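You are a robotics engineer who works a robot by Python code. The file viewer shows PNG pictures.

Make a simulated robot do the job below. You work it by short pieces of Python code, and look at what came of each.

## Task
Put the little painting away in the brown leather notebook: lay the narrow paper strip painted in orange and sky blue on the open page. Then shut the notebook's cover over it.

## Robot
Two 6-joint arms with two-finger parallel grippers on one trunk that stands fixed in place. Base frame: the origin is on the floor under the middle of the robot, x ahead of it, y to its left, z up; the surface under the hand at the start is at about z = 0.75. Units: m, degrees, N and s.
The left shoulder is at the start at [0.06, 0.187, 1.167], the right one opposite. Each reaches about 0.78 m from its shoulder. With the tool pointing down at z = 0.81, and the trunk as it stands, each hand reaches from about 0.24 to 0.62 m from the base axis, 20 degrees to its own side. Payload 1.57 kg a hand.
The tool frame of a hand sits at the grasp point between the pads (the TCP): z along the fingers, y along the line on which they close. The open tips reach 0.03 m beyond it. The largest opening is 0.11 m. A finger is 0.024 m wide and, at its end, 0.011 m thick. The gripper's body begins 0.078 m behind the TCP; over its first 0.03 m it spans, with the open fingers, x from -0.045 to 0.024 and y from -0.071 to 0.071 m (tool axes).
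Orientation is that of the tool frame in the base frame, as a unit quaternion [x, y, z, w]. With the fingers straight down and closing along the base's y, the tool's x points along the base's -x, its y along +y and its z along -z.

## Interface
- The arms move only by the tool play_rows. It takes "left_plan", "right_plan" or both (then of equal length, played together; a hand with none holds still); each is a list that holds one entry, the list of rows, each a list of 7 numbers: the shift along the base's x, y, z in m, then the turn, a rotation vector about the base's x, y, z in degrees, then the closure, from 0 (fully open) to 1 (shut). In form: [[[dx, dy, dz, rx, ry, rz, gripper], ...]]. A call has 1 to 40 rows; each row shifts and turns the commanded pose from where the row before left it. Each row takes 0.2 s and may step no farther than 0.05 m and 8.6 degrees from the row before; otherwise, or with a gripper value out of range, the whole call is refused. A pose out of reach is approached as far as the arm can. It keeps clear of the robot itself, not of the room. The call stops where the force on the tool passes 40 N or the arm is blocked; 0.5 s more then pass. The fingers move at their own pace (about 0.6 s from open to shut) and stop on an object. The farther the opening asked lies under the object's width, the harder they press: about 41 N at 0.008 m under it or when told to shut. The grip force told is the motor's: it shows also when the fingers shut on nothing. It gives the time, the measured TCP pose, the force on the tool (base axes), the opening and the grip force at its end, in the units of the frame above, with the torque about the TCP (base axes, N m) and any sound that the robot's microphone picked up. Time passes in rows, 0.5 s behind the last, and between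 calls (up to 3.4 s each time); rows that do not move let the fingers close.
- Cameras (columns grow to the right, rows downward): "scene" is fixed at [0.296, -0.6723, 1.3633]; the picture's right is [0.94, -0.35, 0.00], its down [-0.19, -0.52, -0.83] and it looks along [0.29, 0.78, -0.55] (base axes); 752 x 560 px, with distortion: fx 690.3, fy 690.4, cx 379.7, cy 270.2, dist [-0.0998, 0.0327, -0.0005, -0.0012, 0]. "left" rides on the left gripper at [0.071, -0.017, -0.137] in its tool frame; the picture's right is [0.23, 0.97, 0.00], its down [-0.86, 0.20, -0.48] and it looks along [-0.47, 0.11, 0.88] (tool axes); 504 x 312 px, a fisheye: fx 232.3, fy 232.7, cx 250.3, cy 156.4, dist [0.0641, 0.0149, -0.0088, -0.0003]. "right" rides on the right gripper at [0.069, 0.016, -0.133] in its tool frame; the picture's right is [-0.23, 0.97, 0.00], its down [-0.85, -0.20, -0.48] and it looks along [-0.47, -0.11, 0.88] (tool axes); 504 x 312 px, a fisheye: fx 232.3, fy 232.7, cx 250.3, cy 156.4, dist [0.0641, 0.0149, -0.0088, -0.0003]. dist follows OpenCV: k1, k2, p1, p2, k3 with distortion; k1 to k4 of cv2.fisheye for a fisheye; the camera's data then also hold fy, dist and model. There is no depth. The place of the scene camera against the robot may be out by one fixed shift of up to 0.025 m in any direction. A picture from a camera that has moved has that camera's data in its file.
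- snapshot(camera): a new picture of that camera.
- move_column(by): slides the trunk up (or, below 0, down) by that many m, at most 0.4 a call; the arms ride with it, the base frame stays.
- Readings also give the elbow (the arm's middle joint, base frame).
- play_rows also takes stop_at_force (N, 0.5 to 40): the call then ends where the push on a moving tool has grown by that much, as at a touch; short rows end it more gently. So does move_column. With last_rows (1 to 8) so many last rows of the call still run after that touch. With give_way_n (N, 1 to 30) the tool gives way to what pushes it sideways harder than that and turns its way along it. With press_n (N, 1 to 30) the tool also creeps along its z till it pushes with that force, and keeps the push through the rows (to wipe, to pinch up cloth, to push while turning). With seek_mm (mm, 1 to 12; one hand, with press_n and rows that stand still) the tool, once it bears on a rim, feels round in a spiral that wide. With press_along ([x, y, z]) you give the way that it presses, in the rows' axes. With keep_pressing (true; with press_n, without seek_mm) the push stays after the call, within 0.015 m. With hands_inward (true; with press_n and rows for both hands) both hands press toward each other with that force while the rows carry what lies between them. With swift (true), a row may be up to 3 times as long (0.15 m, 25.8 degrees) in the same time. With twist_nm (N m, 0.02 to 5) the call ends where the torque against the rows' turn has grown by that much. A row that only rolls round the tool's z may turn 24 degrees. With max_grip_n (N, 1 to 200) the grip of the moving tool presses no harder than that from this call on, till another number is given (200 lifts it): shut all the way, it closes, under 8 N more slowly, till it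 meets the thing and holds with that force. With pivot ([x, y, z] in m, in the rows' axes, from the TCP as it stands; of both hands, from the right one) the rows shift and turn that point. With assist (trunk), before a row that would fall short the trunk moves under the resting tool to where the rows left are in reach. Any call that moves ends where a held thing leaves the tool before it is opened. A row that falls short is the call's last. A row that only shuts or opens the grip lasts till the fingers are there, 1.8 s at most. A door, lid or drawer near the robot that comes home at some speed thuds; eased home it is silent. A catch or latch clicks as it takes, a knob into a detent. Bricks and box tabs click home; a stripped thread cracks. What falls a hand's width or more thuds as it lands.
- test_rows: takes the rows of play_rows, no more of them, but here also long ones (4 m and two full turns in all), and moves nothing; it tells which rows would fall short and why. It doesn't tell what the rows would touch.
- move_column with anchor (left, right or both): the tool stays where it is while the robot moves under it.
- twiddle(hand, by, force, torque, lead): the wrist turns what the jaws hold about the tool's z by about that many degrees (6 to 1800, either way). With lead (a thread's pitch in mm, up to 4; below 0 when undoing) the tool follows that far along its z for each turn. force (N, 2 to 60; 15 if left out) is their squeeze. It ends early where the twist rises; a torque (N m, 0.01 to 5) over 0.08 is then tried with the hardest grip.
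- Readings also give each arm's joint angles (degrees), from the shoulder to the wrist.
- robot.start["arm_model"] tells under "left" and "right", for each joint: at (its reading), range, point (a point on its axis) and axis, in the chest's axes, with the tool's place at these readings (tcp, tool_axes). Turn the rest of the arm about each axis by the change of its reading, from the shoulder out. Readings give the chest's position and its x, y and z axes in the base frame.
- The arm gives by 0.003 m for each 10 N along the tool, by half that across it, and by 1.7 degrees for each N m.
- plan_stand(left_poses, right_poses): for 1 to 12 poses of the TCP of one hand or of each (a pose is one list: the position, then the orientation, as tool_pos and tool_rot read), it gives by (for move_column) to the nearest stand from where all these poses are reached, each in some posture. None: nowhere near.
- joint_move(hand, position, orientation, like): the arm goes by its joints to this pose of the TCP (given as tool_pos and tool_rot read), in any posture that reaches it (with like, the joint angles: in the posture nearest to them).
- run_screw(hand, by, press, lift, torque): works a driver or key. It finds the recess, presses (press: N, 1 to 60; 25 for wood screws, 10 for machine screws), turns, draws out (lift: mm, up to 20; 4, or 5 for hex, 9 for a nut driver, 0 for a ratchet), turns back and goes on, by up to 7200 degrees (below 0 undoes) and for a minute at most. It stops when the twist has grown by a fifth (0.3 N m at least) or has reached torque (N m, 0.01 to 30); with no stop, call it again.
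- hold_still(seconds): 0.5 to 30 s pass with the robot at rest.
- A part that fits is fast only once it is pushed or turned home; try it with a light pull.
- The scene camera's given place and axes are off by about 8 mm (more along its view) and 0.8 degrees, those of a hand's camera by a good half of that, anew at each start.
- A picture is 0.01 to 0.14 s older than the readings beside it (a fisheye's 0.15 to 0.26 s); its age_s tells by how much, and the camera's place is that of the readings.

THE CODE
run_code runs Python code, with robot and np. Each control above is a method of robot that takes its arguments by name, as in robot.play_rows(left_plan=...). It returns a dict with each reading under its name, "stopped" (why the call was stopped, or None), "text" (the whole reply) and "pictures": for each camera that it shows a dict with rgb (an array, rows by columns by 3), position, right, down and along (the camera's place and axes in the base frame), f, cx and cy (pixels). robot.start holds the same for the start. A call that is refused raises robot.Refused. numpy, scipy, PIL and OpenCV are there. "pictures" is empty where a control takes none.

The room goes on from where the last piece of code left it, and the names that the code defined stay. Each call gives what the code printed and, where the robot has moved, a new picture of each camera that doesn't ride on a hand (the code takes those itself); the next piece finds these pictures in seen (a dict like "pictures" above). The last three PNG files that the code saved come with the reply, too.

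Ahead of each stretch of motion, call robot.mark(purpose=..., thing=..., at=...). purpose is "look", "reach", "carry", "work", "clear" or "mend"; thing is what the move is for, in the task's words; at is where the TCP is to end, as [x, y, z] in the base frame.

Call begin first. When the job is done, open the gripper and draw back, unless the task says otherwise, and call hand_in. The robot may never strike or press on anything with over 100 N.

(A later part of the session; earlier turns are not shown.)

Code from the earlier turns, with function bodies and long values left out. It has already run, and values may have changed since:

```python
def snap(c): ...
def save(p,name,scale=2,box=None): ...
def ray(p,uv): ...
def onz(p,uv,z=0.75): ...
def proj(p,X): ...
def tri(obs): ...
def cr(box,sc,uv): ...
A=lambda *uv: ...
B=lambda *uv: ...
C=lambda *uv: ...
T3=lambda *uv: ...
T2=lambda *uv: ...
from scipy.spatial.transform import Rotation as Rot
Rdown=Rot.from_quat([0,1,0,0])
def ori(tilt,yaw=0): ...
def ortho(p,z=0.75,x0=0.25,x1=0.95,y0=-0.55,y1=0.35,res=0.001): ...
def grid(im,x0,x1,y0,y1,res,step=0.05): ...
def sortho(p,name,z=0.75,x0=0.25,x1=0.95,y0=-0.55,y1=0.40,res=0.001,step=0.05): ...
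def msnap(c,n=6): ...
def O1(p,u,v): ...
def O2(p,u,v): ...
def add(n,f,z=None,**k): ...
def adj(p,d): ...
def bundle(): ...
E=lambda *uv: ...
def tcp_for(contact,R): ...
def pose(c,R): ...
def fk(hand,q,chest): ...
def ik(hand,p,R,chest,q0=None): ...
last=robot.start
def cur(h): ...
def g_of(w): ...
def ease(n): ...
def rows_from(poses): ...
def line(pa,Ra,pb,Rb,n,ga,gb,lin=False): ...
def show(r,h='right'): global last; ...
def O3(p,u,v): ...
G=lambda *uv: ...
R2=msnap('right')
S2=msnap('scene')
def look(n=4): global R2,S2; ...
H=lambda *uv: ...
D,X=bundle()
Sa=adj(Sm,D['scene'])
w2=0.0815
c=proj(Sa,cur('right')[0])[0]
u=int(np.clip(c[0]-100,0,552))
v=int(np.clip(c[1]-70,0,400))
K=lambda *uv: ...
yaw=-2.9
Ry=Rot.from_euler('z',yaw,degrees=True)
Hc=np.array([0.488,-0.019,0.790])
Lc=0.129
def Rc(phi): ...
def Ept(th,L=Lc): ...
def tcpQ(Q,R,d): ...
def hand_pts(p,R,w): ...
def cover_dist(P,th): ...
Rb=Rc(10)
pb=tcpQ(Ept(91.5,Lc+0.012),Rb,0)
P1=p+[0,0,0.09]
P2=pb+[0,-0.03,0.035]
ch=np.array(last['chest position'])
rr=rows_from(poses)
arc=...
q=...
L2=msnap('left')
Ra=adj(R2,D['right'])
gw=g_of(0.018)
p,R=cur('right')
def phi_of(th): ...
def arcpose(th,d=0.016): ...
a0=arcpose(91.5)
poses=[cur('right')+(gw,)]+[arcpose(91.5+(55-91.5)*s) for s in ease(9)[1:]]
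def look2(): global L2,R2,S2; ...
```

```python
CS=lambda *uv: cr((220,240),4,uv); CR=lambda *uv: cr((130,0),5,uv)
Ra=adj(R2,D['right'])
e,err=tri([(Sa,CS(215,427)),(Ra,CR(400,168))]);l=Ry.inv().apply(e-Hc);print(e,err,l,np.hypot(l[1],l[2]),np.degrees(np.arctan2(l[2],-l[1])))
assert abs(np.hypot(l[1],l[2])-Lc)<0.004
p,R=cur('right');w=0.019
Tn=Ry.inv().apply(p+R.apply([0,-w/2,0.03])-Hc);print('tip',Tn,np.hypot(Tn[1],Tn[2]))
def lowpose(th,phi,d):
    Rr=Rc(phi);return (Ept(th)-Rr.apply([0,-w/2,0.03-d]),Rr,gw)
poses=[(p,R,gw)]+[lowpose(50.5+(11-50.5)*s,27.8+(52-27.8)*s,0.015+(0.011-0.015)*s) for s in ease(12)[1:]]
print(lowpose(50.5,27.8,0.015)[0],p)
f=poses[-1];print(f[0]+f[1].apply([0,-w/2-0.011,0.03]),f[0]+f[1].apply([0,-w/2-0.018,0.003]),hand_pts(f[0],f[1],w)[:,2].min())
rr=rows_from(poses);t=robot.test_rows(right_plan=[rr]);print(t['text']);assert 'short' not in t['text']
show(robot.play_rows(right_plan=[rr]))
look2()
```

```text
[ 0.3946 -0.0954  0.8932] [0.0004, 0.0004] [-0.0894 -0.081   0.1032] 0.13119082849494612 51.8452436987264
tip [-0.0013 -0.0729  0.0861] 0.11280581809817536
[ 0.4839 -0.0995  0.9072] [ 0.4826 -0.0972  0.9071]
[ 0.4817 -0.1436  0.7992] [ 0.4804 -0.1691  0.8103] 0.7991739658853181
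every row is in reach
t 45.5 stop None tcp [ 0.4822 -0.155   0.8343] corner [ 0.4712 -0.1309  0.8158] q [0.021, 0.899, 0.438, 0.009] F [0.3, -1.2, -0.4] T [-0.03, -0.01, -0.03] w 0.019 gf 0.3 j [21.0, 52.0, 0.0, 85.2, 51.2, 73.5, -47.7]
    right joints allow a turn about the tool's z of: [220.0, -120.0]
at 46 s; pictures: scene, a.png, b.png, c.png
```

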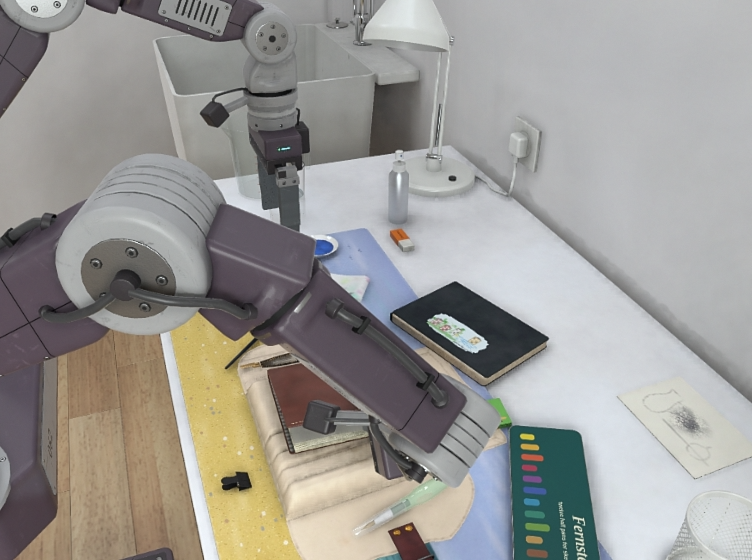

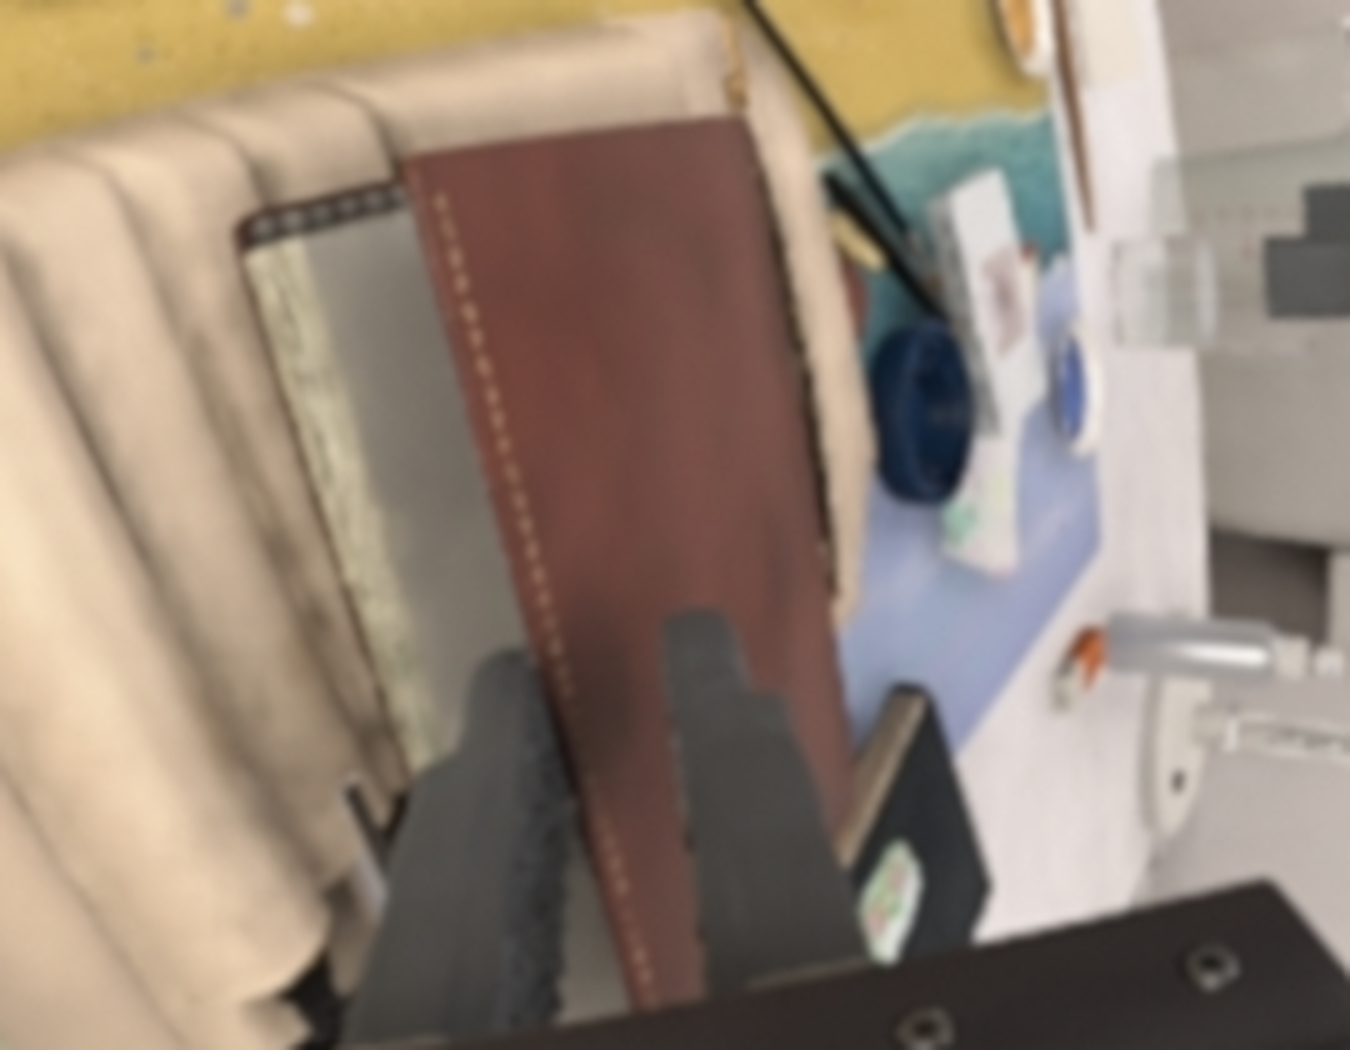

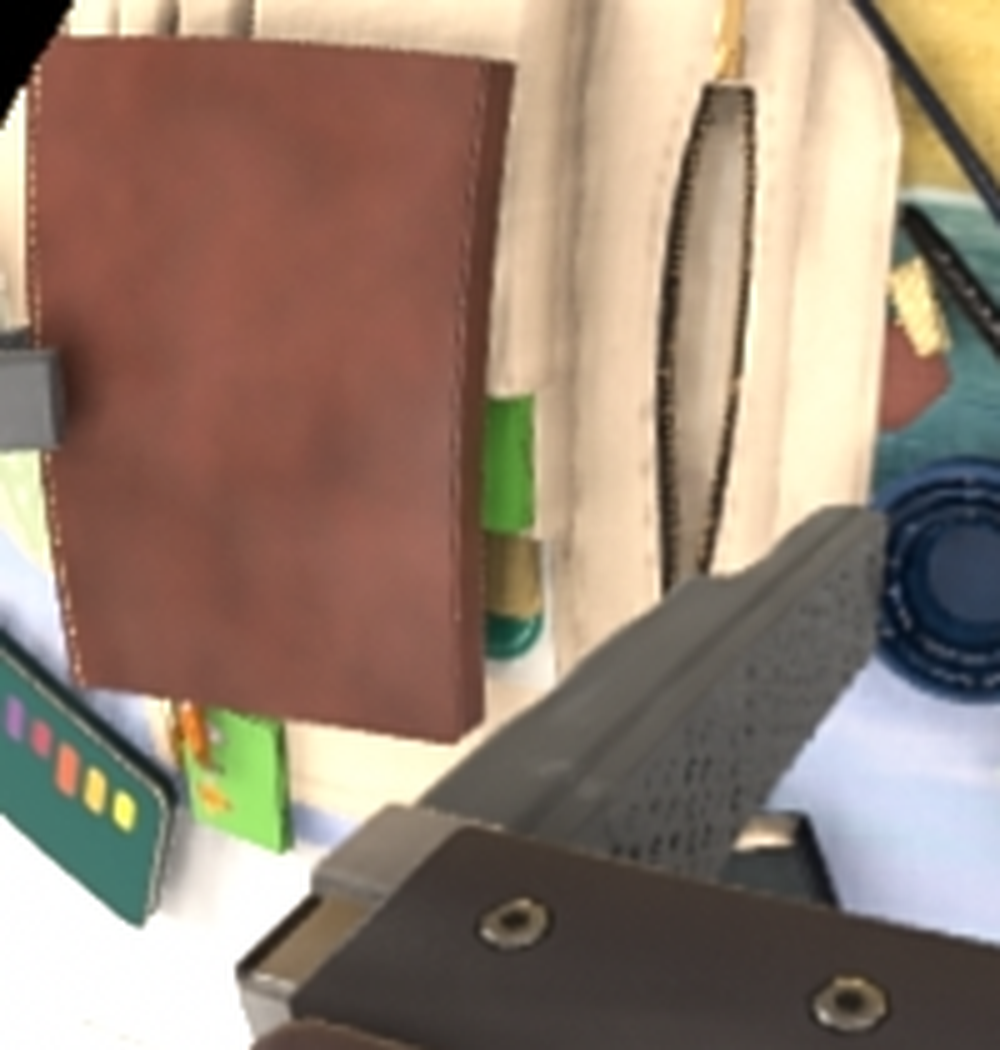

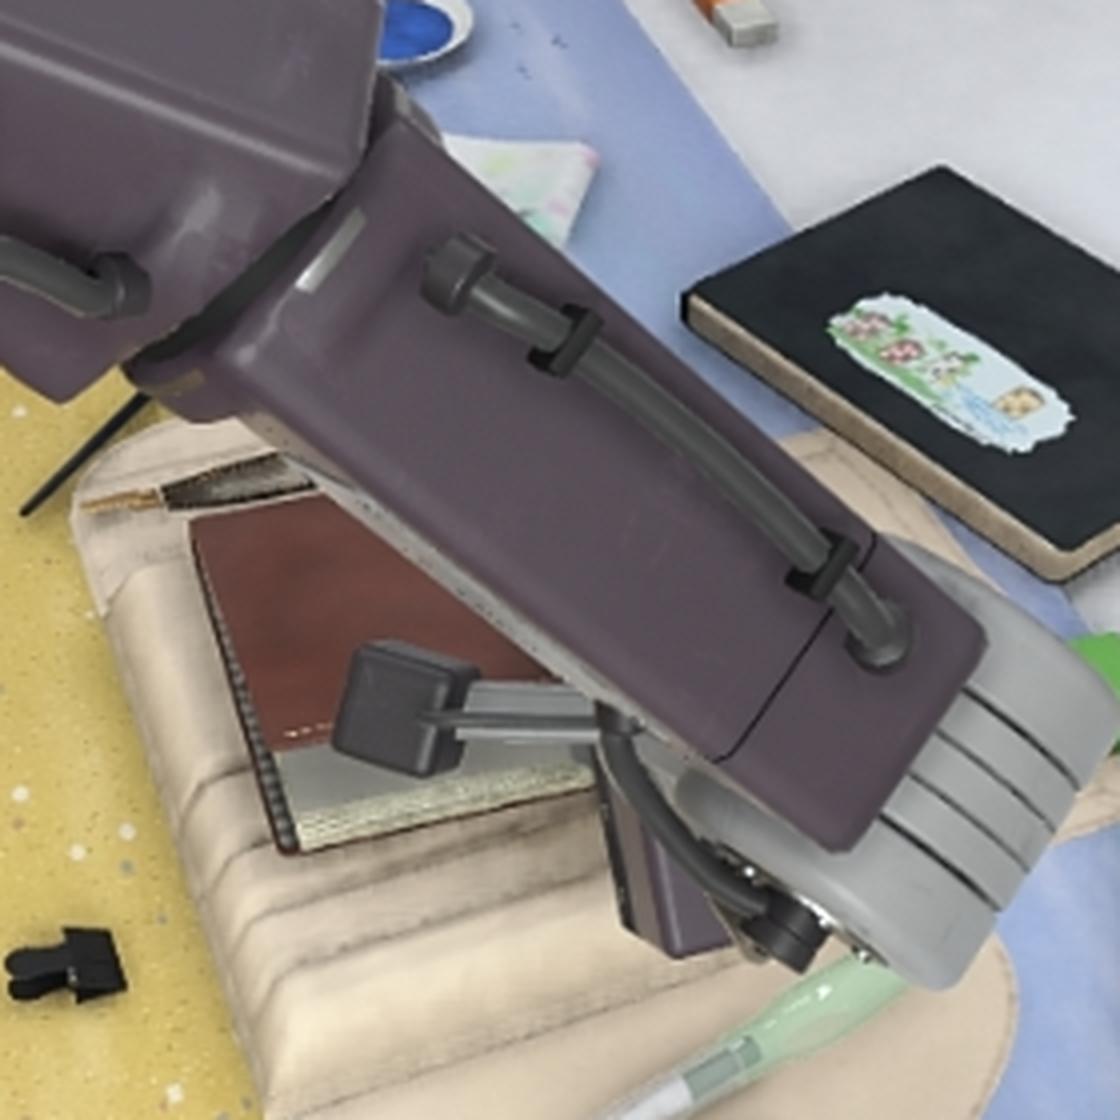

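```python
steps=[(-0.002,-0.003),(-0.002,-0.003),(-0.0025,-0.0015),(-0.0025,-0.0015),(-0.0015,-0.002),(-0.0015,-0.002),(-0.002,0),(-0.003,0),(-0.004,0.001)]
rows=[[float(v) for v in Ry.apply([0,a,b])]+[0,0,0,gw] for a,b in steps]
robot.mark(purpose='work',thing="notebook's cover: shut it over the strip",at=[float(v) for v in cur('right')[0]+np.array(rows)[:,:3].sum(0)])
show(robot.play_rows(right_plan=[rows]))
look2()
save(S2,'c.png',9,(255,350,375,470))
```

```text
t 47.9 stop None tcp [ 0.4806 -0.1762  0.8221] corner [ 0.4697 -0.152   0.8036] q [0.022, 0.899, 0.438, 0.01] F [0.2, -0.3, 0.1] T [0.03, 0.0, 0.02] w 0.0188 gf 0.0 j [23.7, 54.9, 0.0, 82.3, 49.5, 74.9, -48.9]
    right joints allow a turn about the tool's z of: [220.0, -120.0]
    heard: thud
at 48 s; pictures: scene, a.png, b.png, c.png
```

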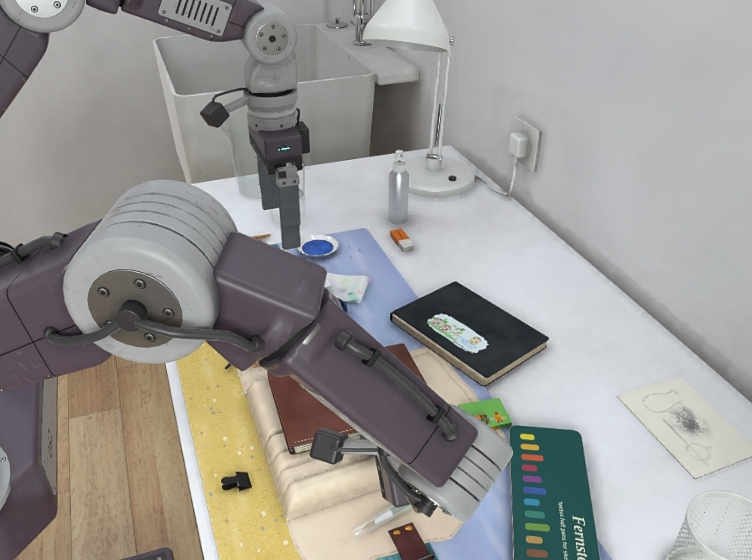

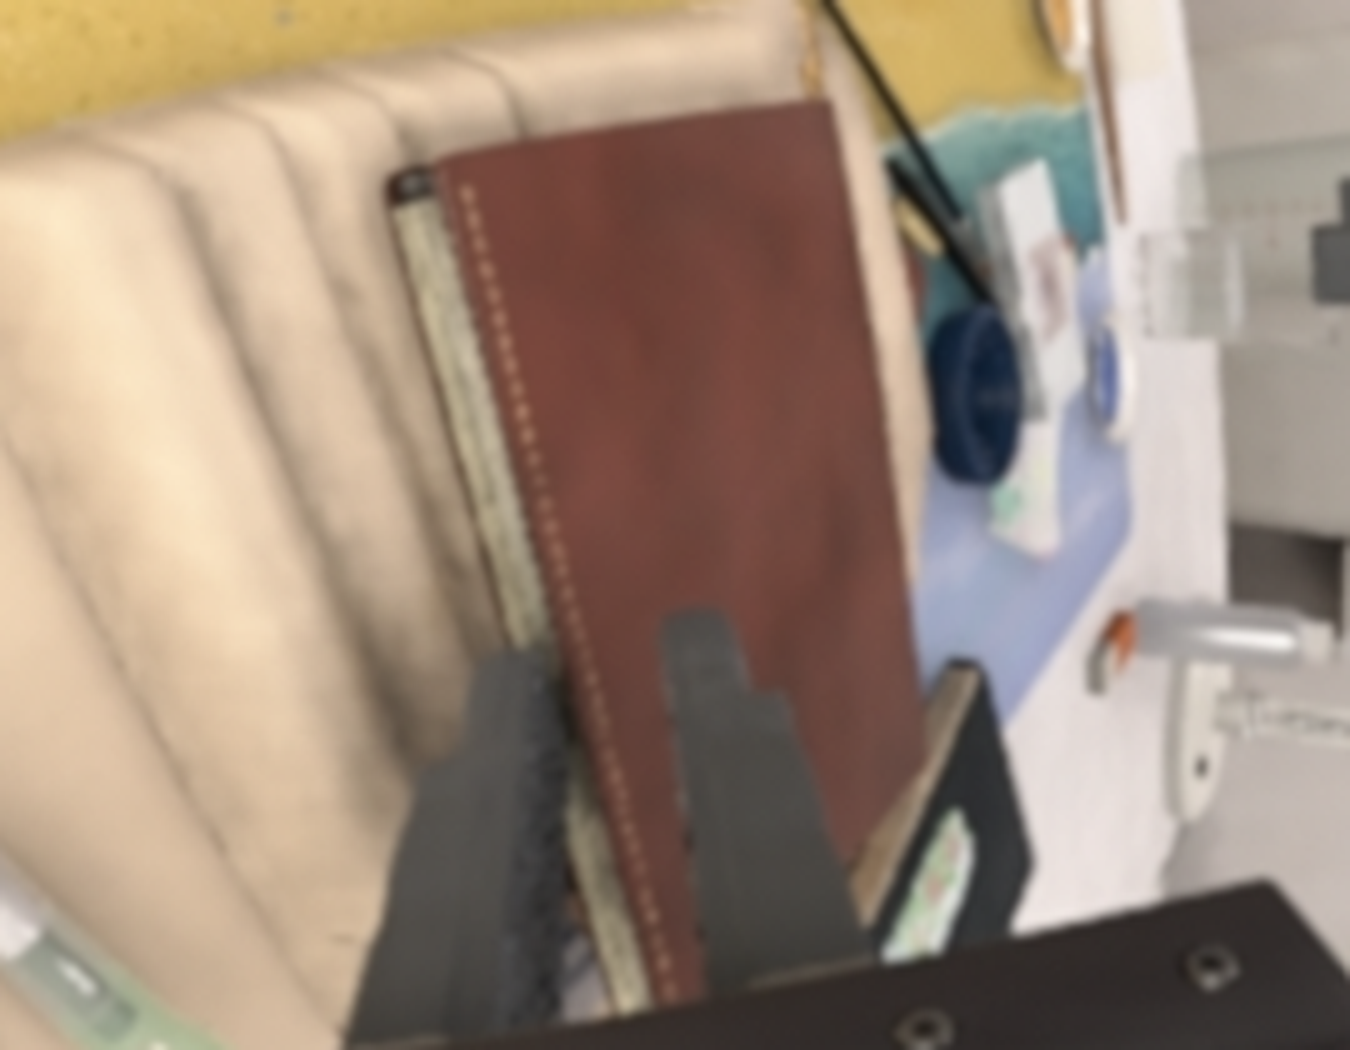

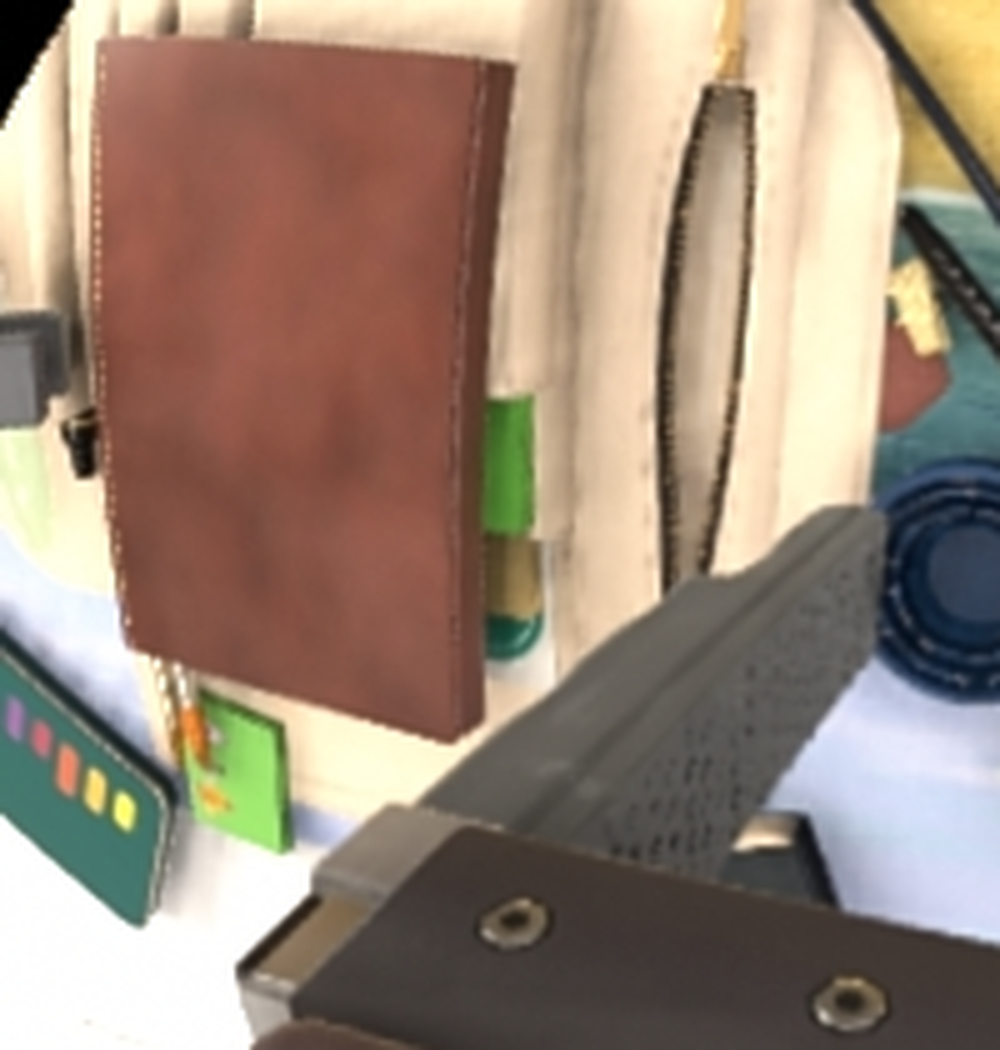

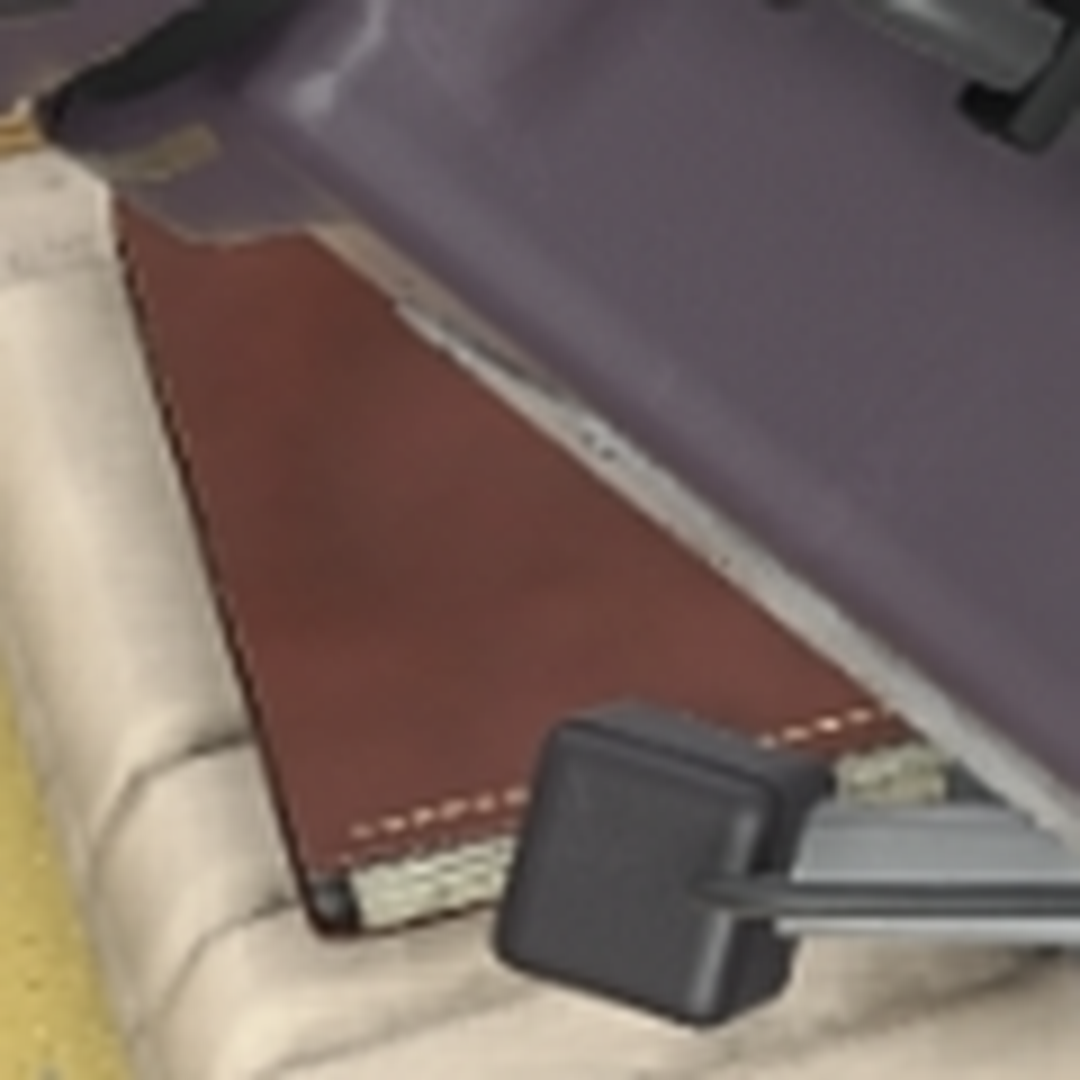

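```python
p,R=cur('right');pe=np.array([0.48,-0.25,0.98]);Re=Rc(15)
robot.mark(purpose='clear',thing='brown leather notebook',at=[float(v) for v in pe])
poses=[]
for s in ease(10):
    pp=(1-s)**2*p+2*s*(1-s)*(p+[0,-0.055,0.055])+s*s*pe
    poses.append((pp,Rot.from_rotvec((Re*R.inv()).as_rotvec()*s)*R,float(gw*(1-np.clip((s-0.2)/0.7,0,1)))))
rr=rows_from(poses);t=robot.test_rows(right_plan=[rr]);print(t['text']);assert 'short' not in t['text']
show(robot.play_rows(right_plan=[rr]))
look2();save(R2,'a.png',3);save(L2,'b.png',3)
Ra=adj(R2,D['right']);sortho(Ra,'c.png',z=0.79,x0=0.36,x1=0.66,y0=-0.25,y1=0.08,res=0.0004,step=0.05)
```

```text
every row is in reach
t 50.2 stop None tcp [ 0.4802 -0.2508  0.9797] corner [ 0.4686 -0.2422  0.9508] q [0.025, 0.991, 0.134, 0.003] F [-0.1, 0.1, 0.6] T [-0.02, 0.02, 0.01] w 0.1091 gf 0.0 j [17.2, 32.5, 0.0, 66.1, 15.0, 85.4, -16.0]
    right joints allow a turn about the tool's z of: [180.0, -150.0]
at 50 s; pictures: scene, a.png, b.png, c.png
```

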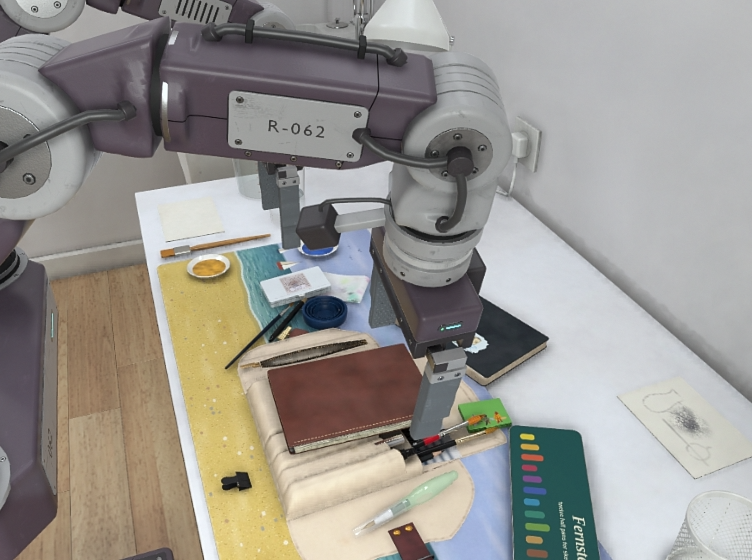

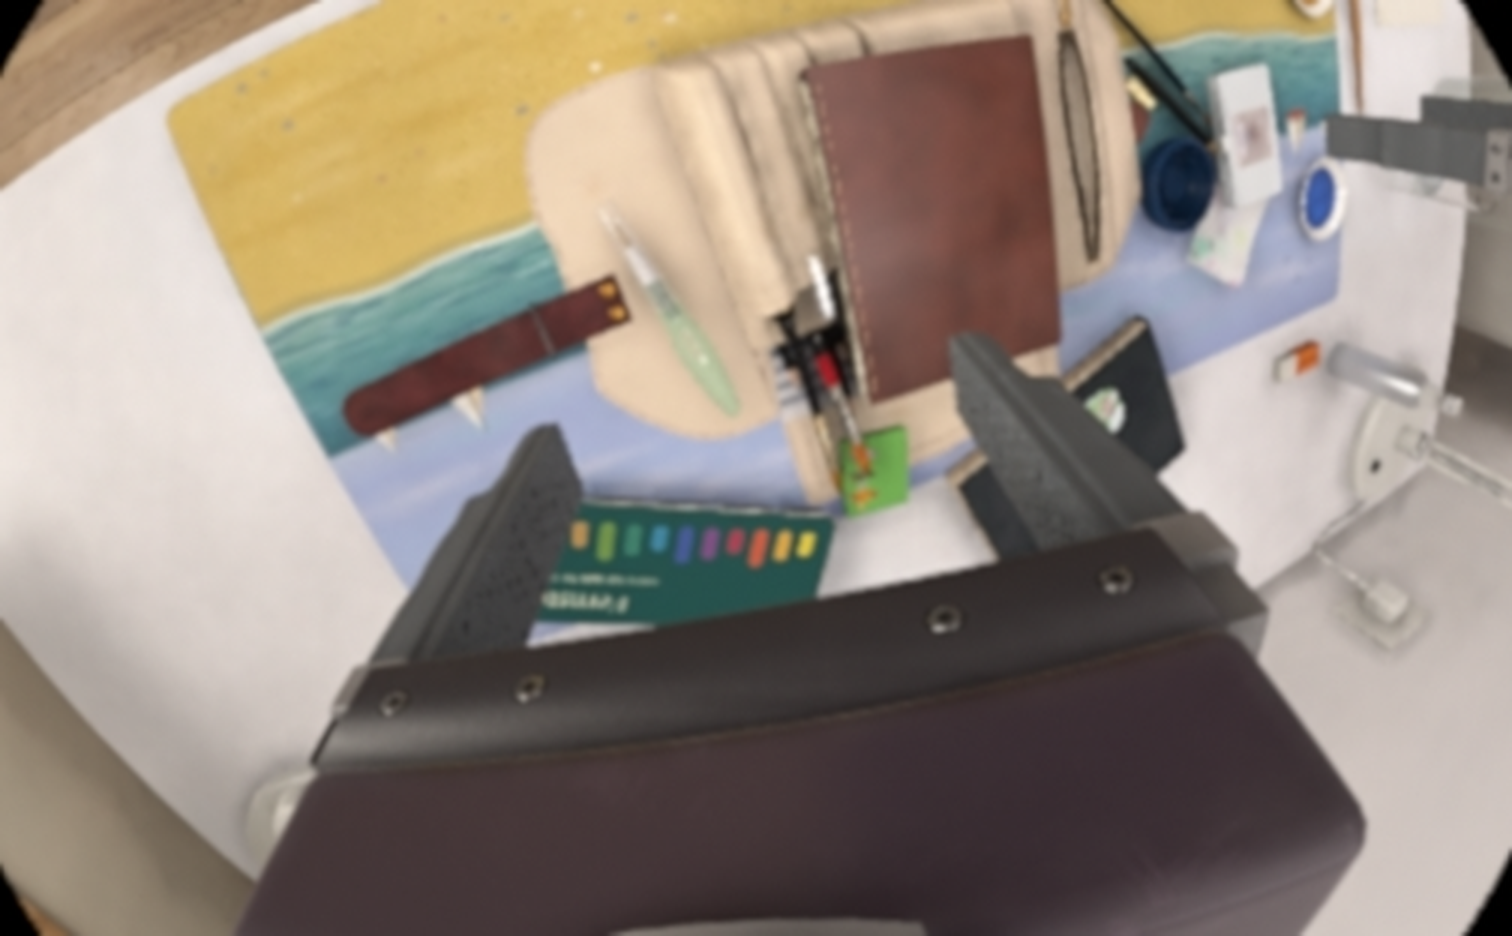

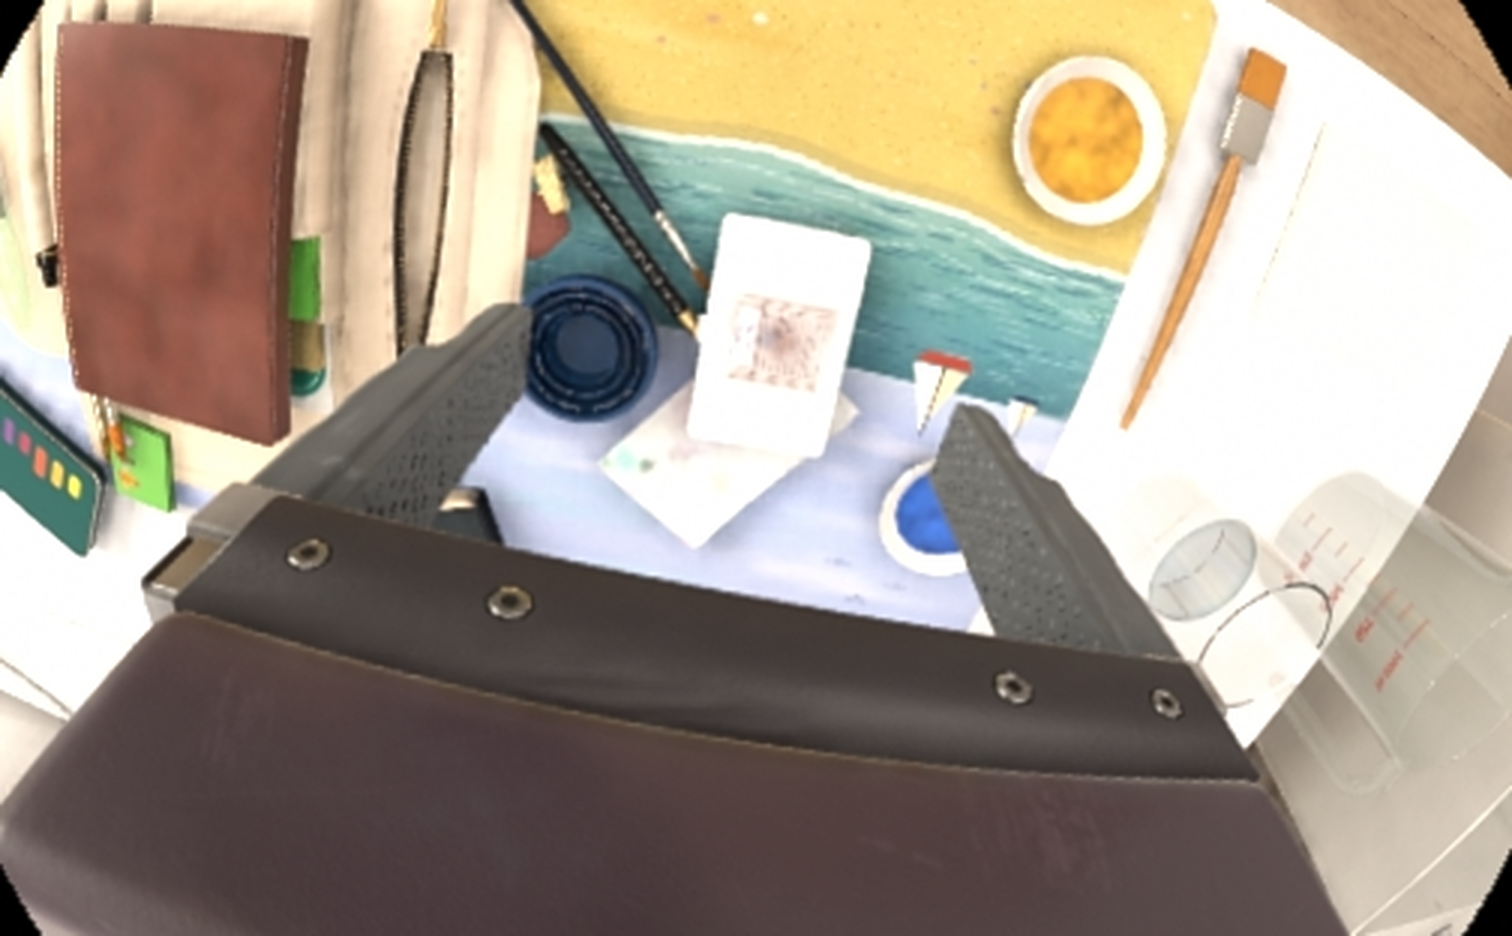

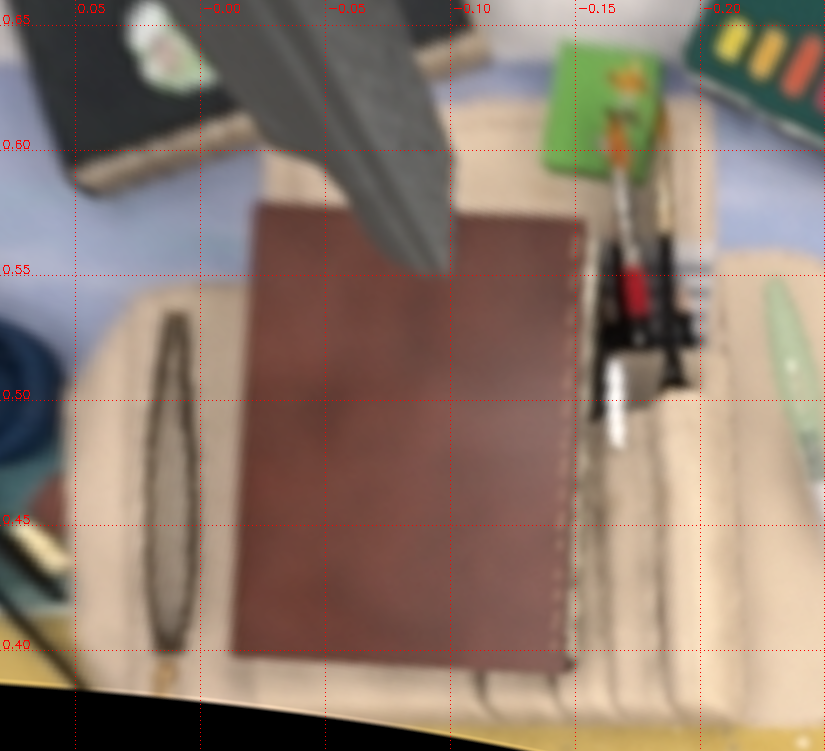

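Request:
hand_in()

```text
Handed in.
```

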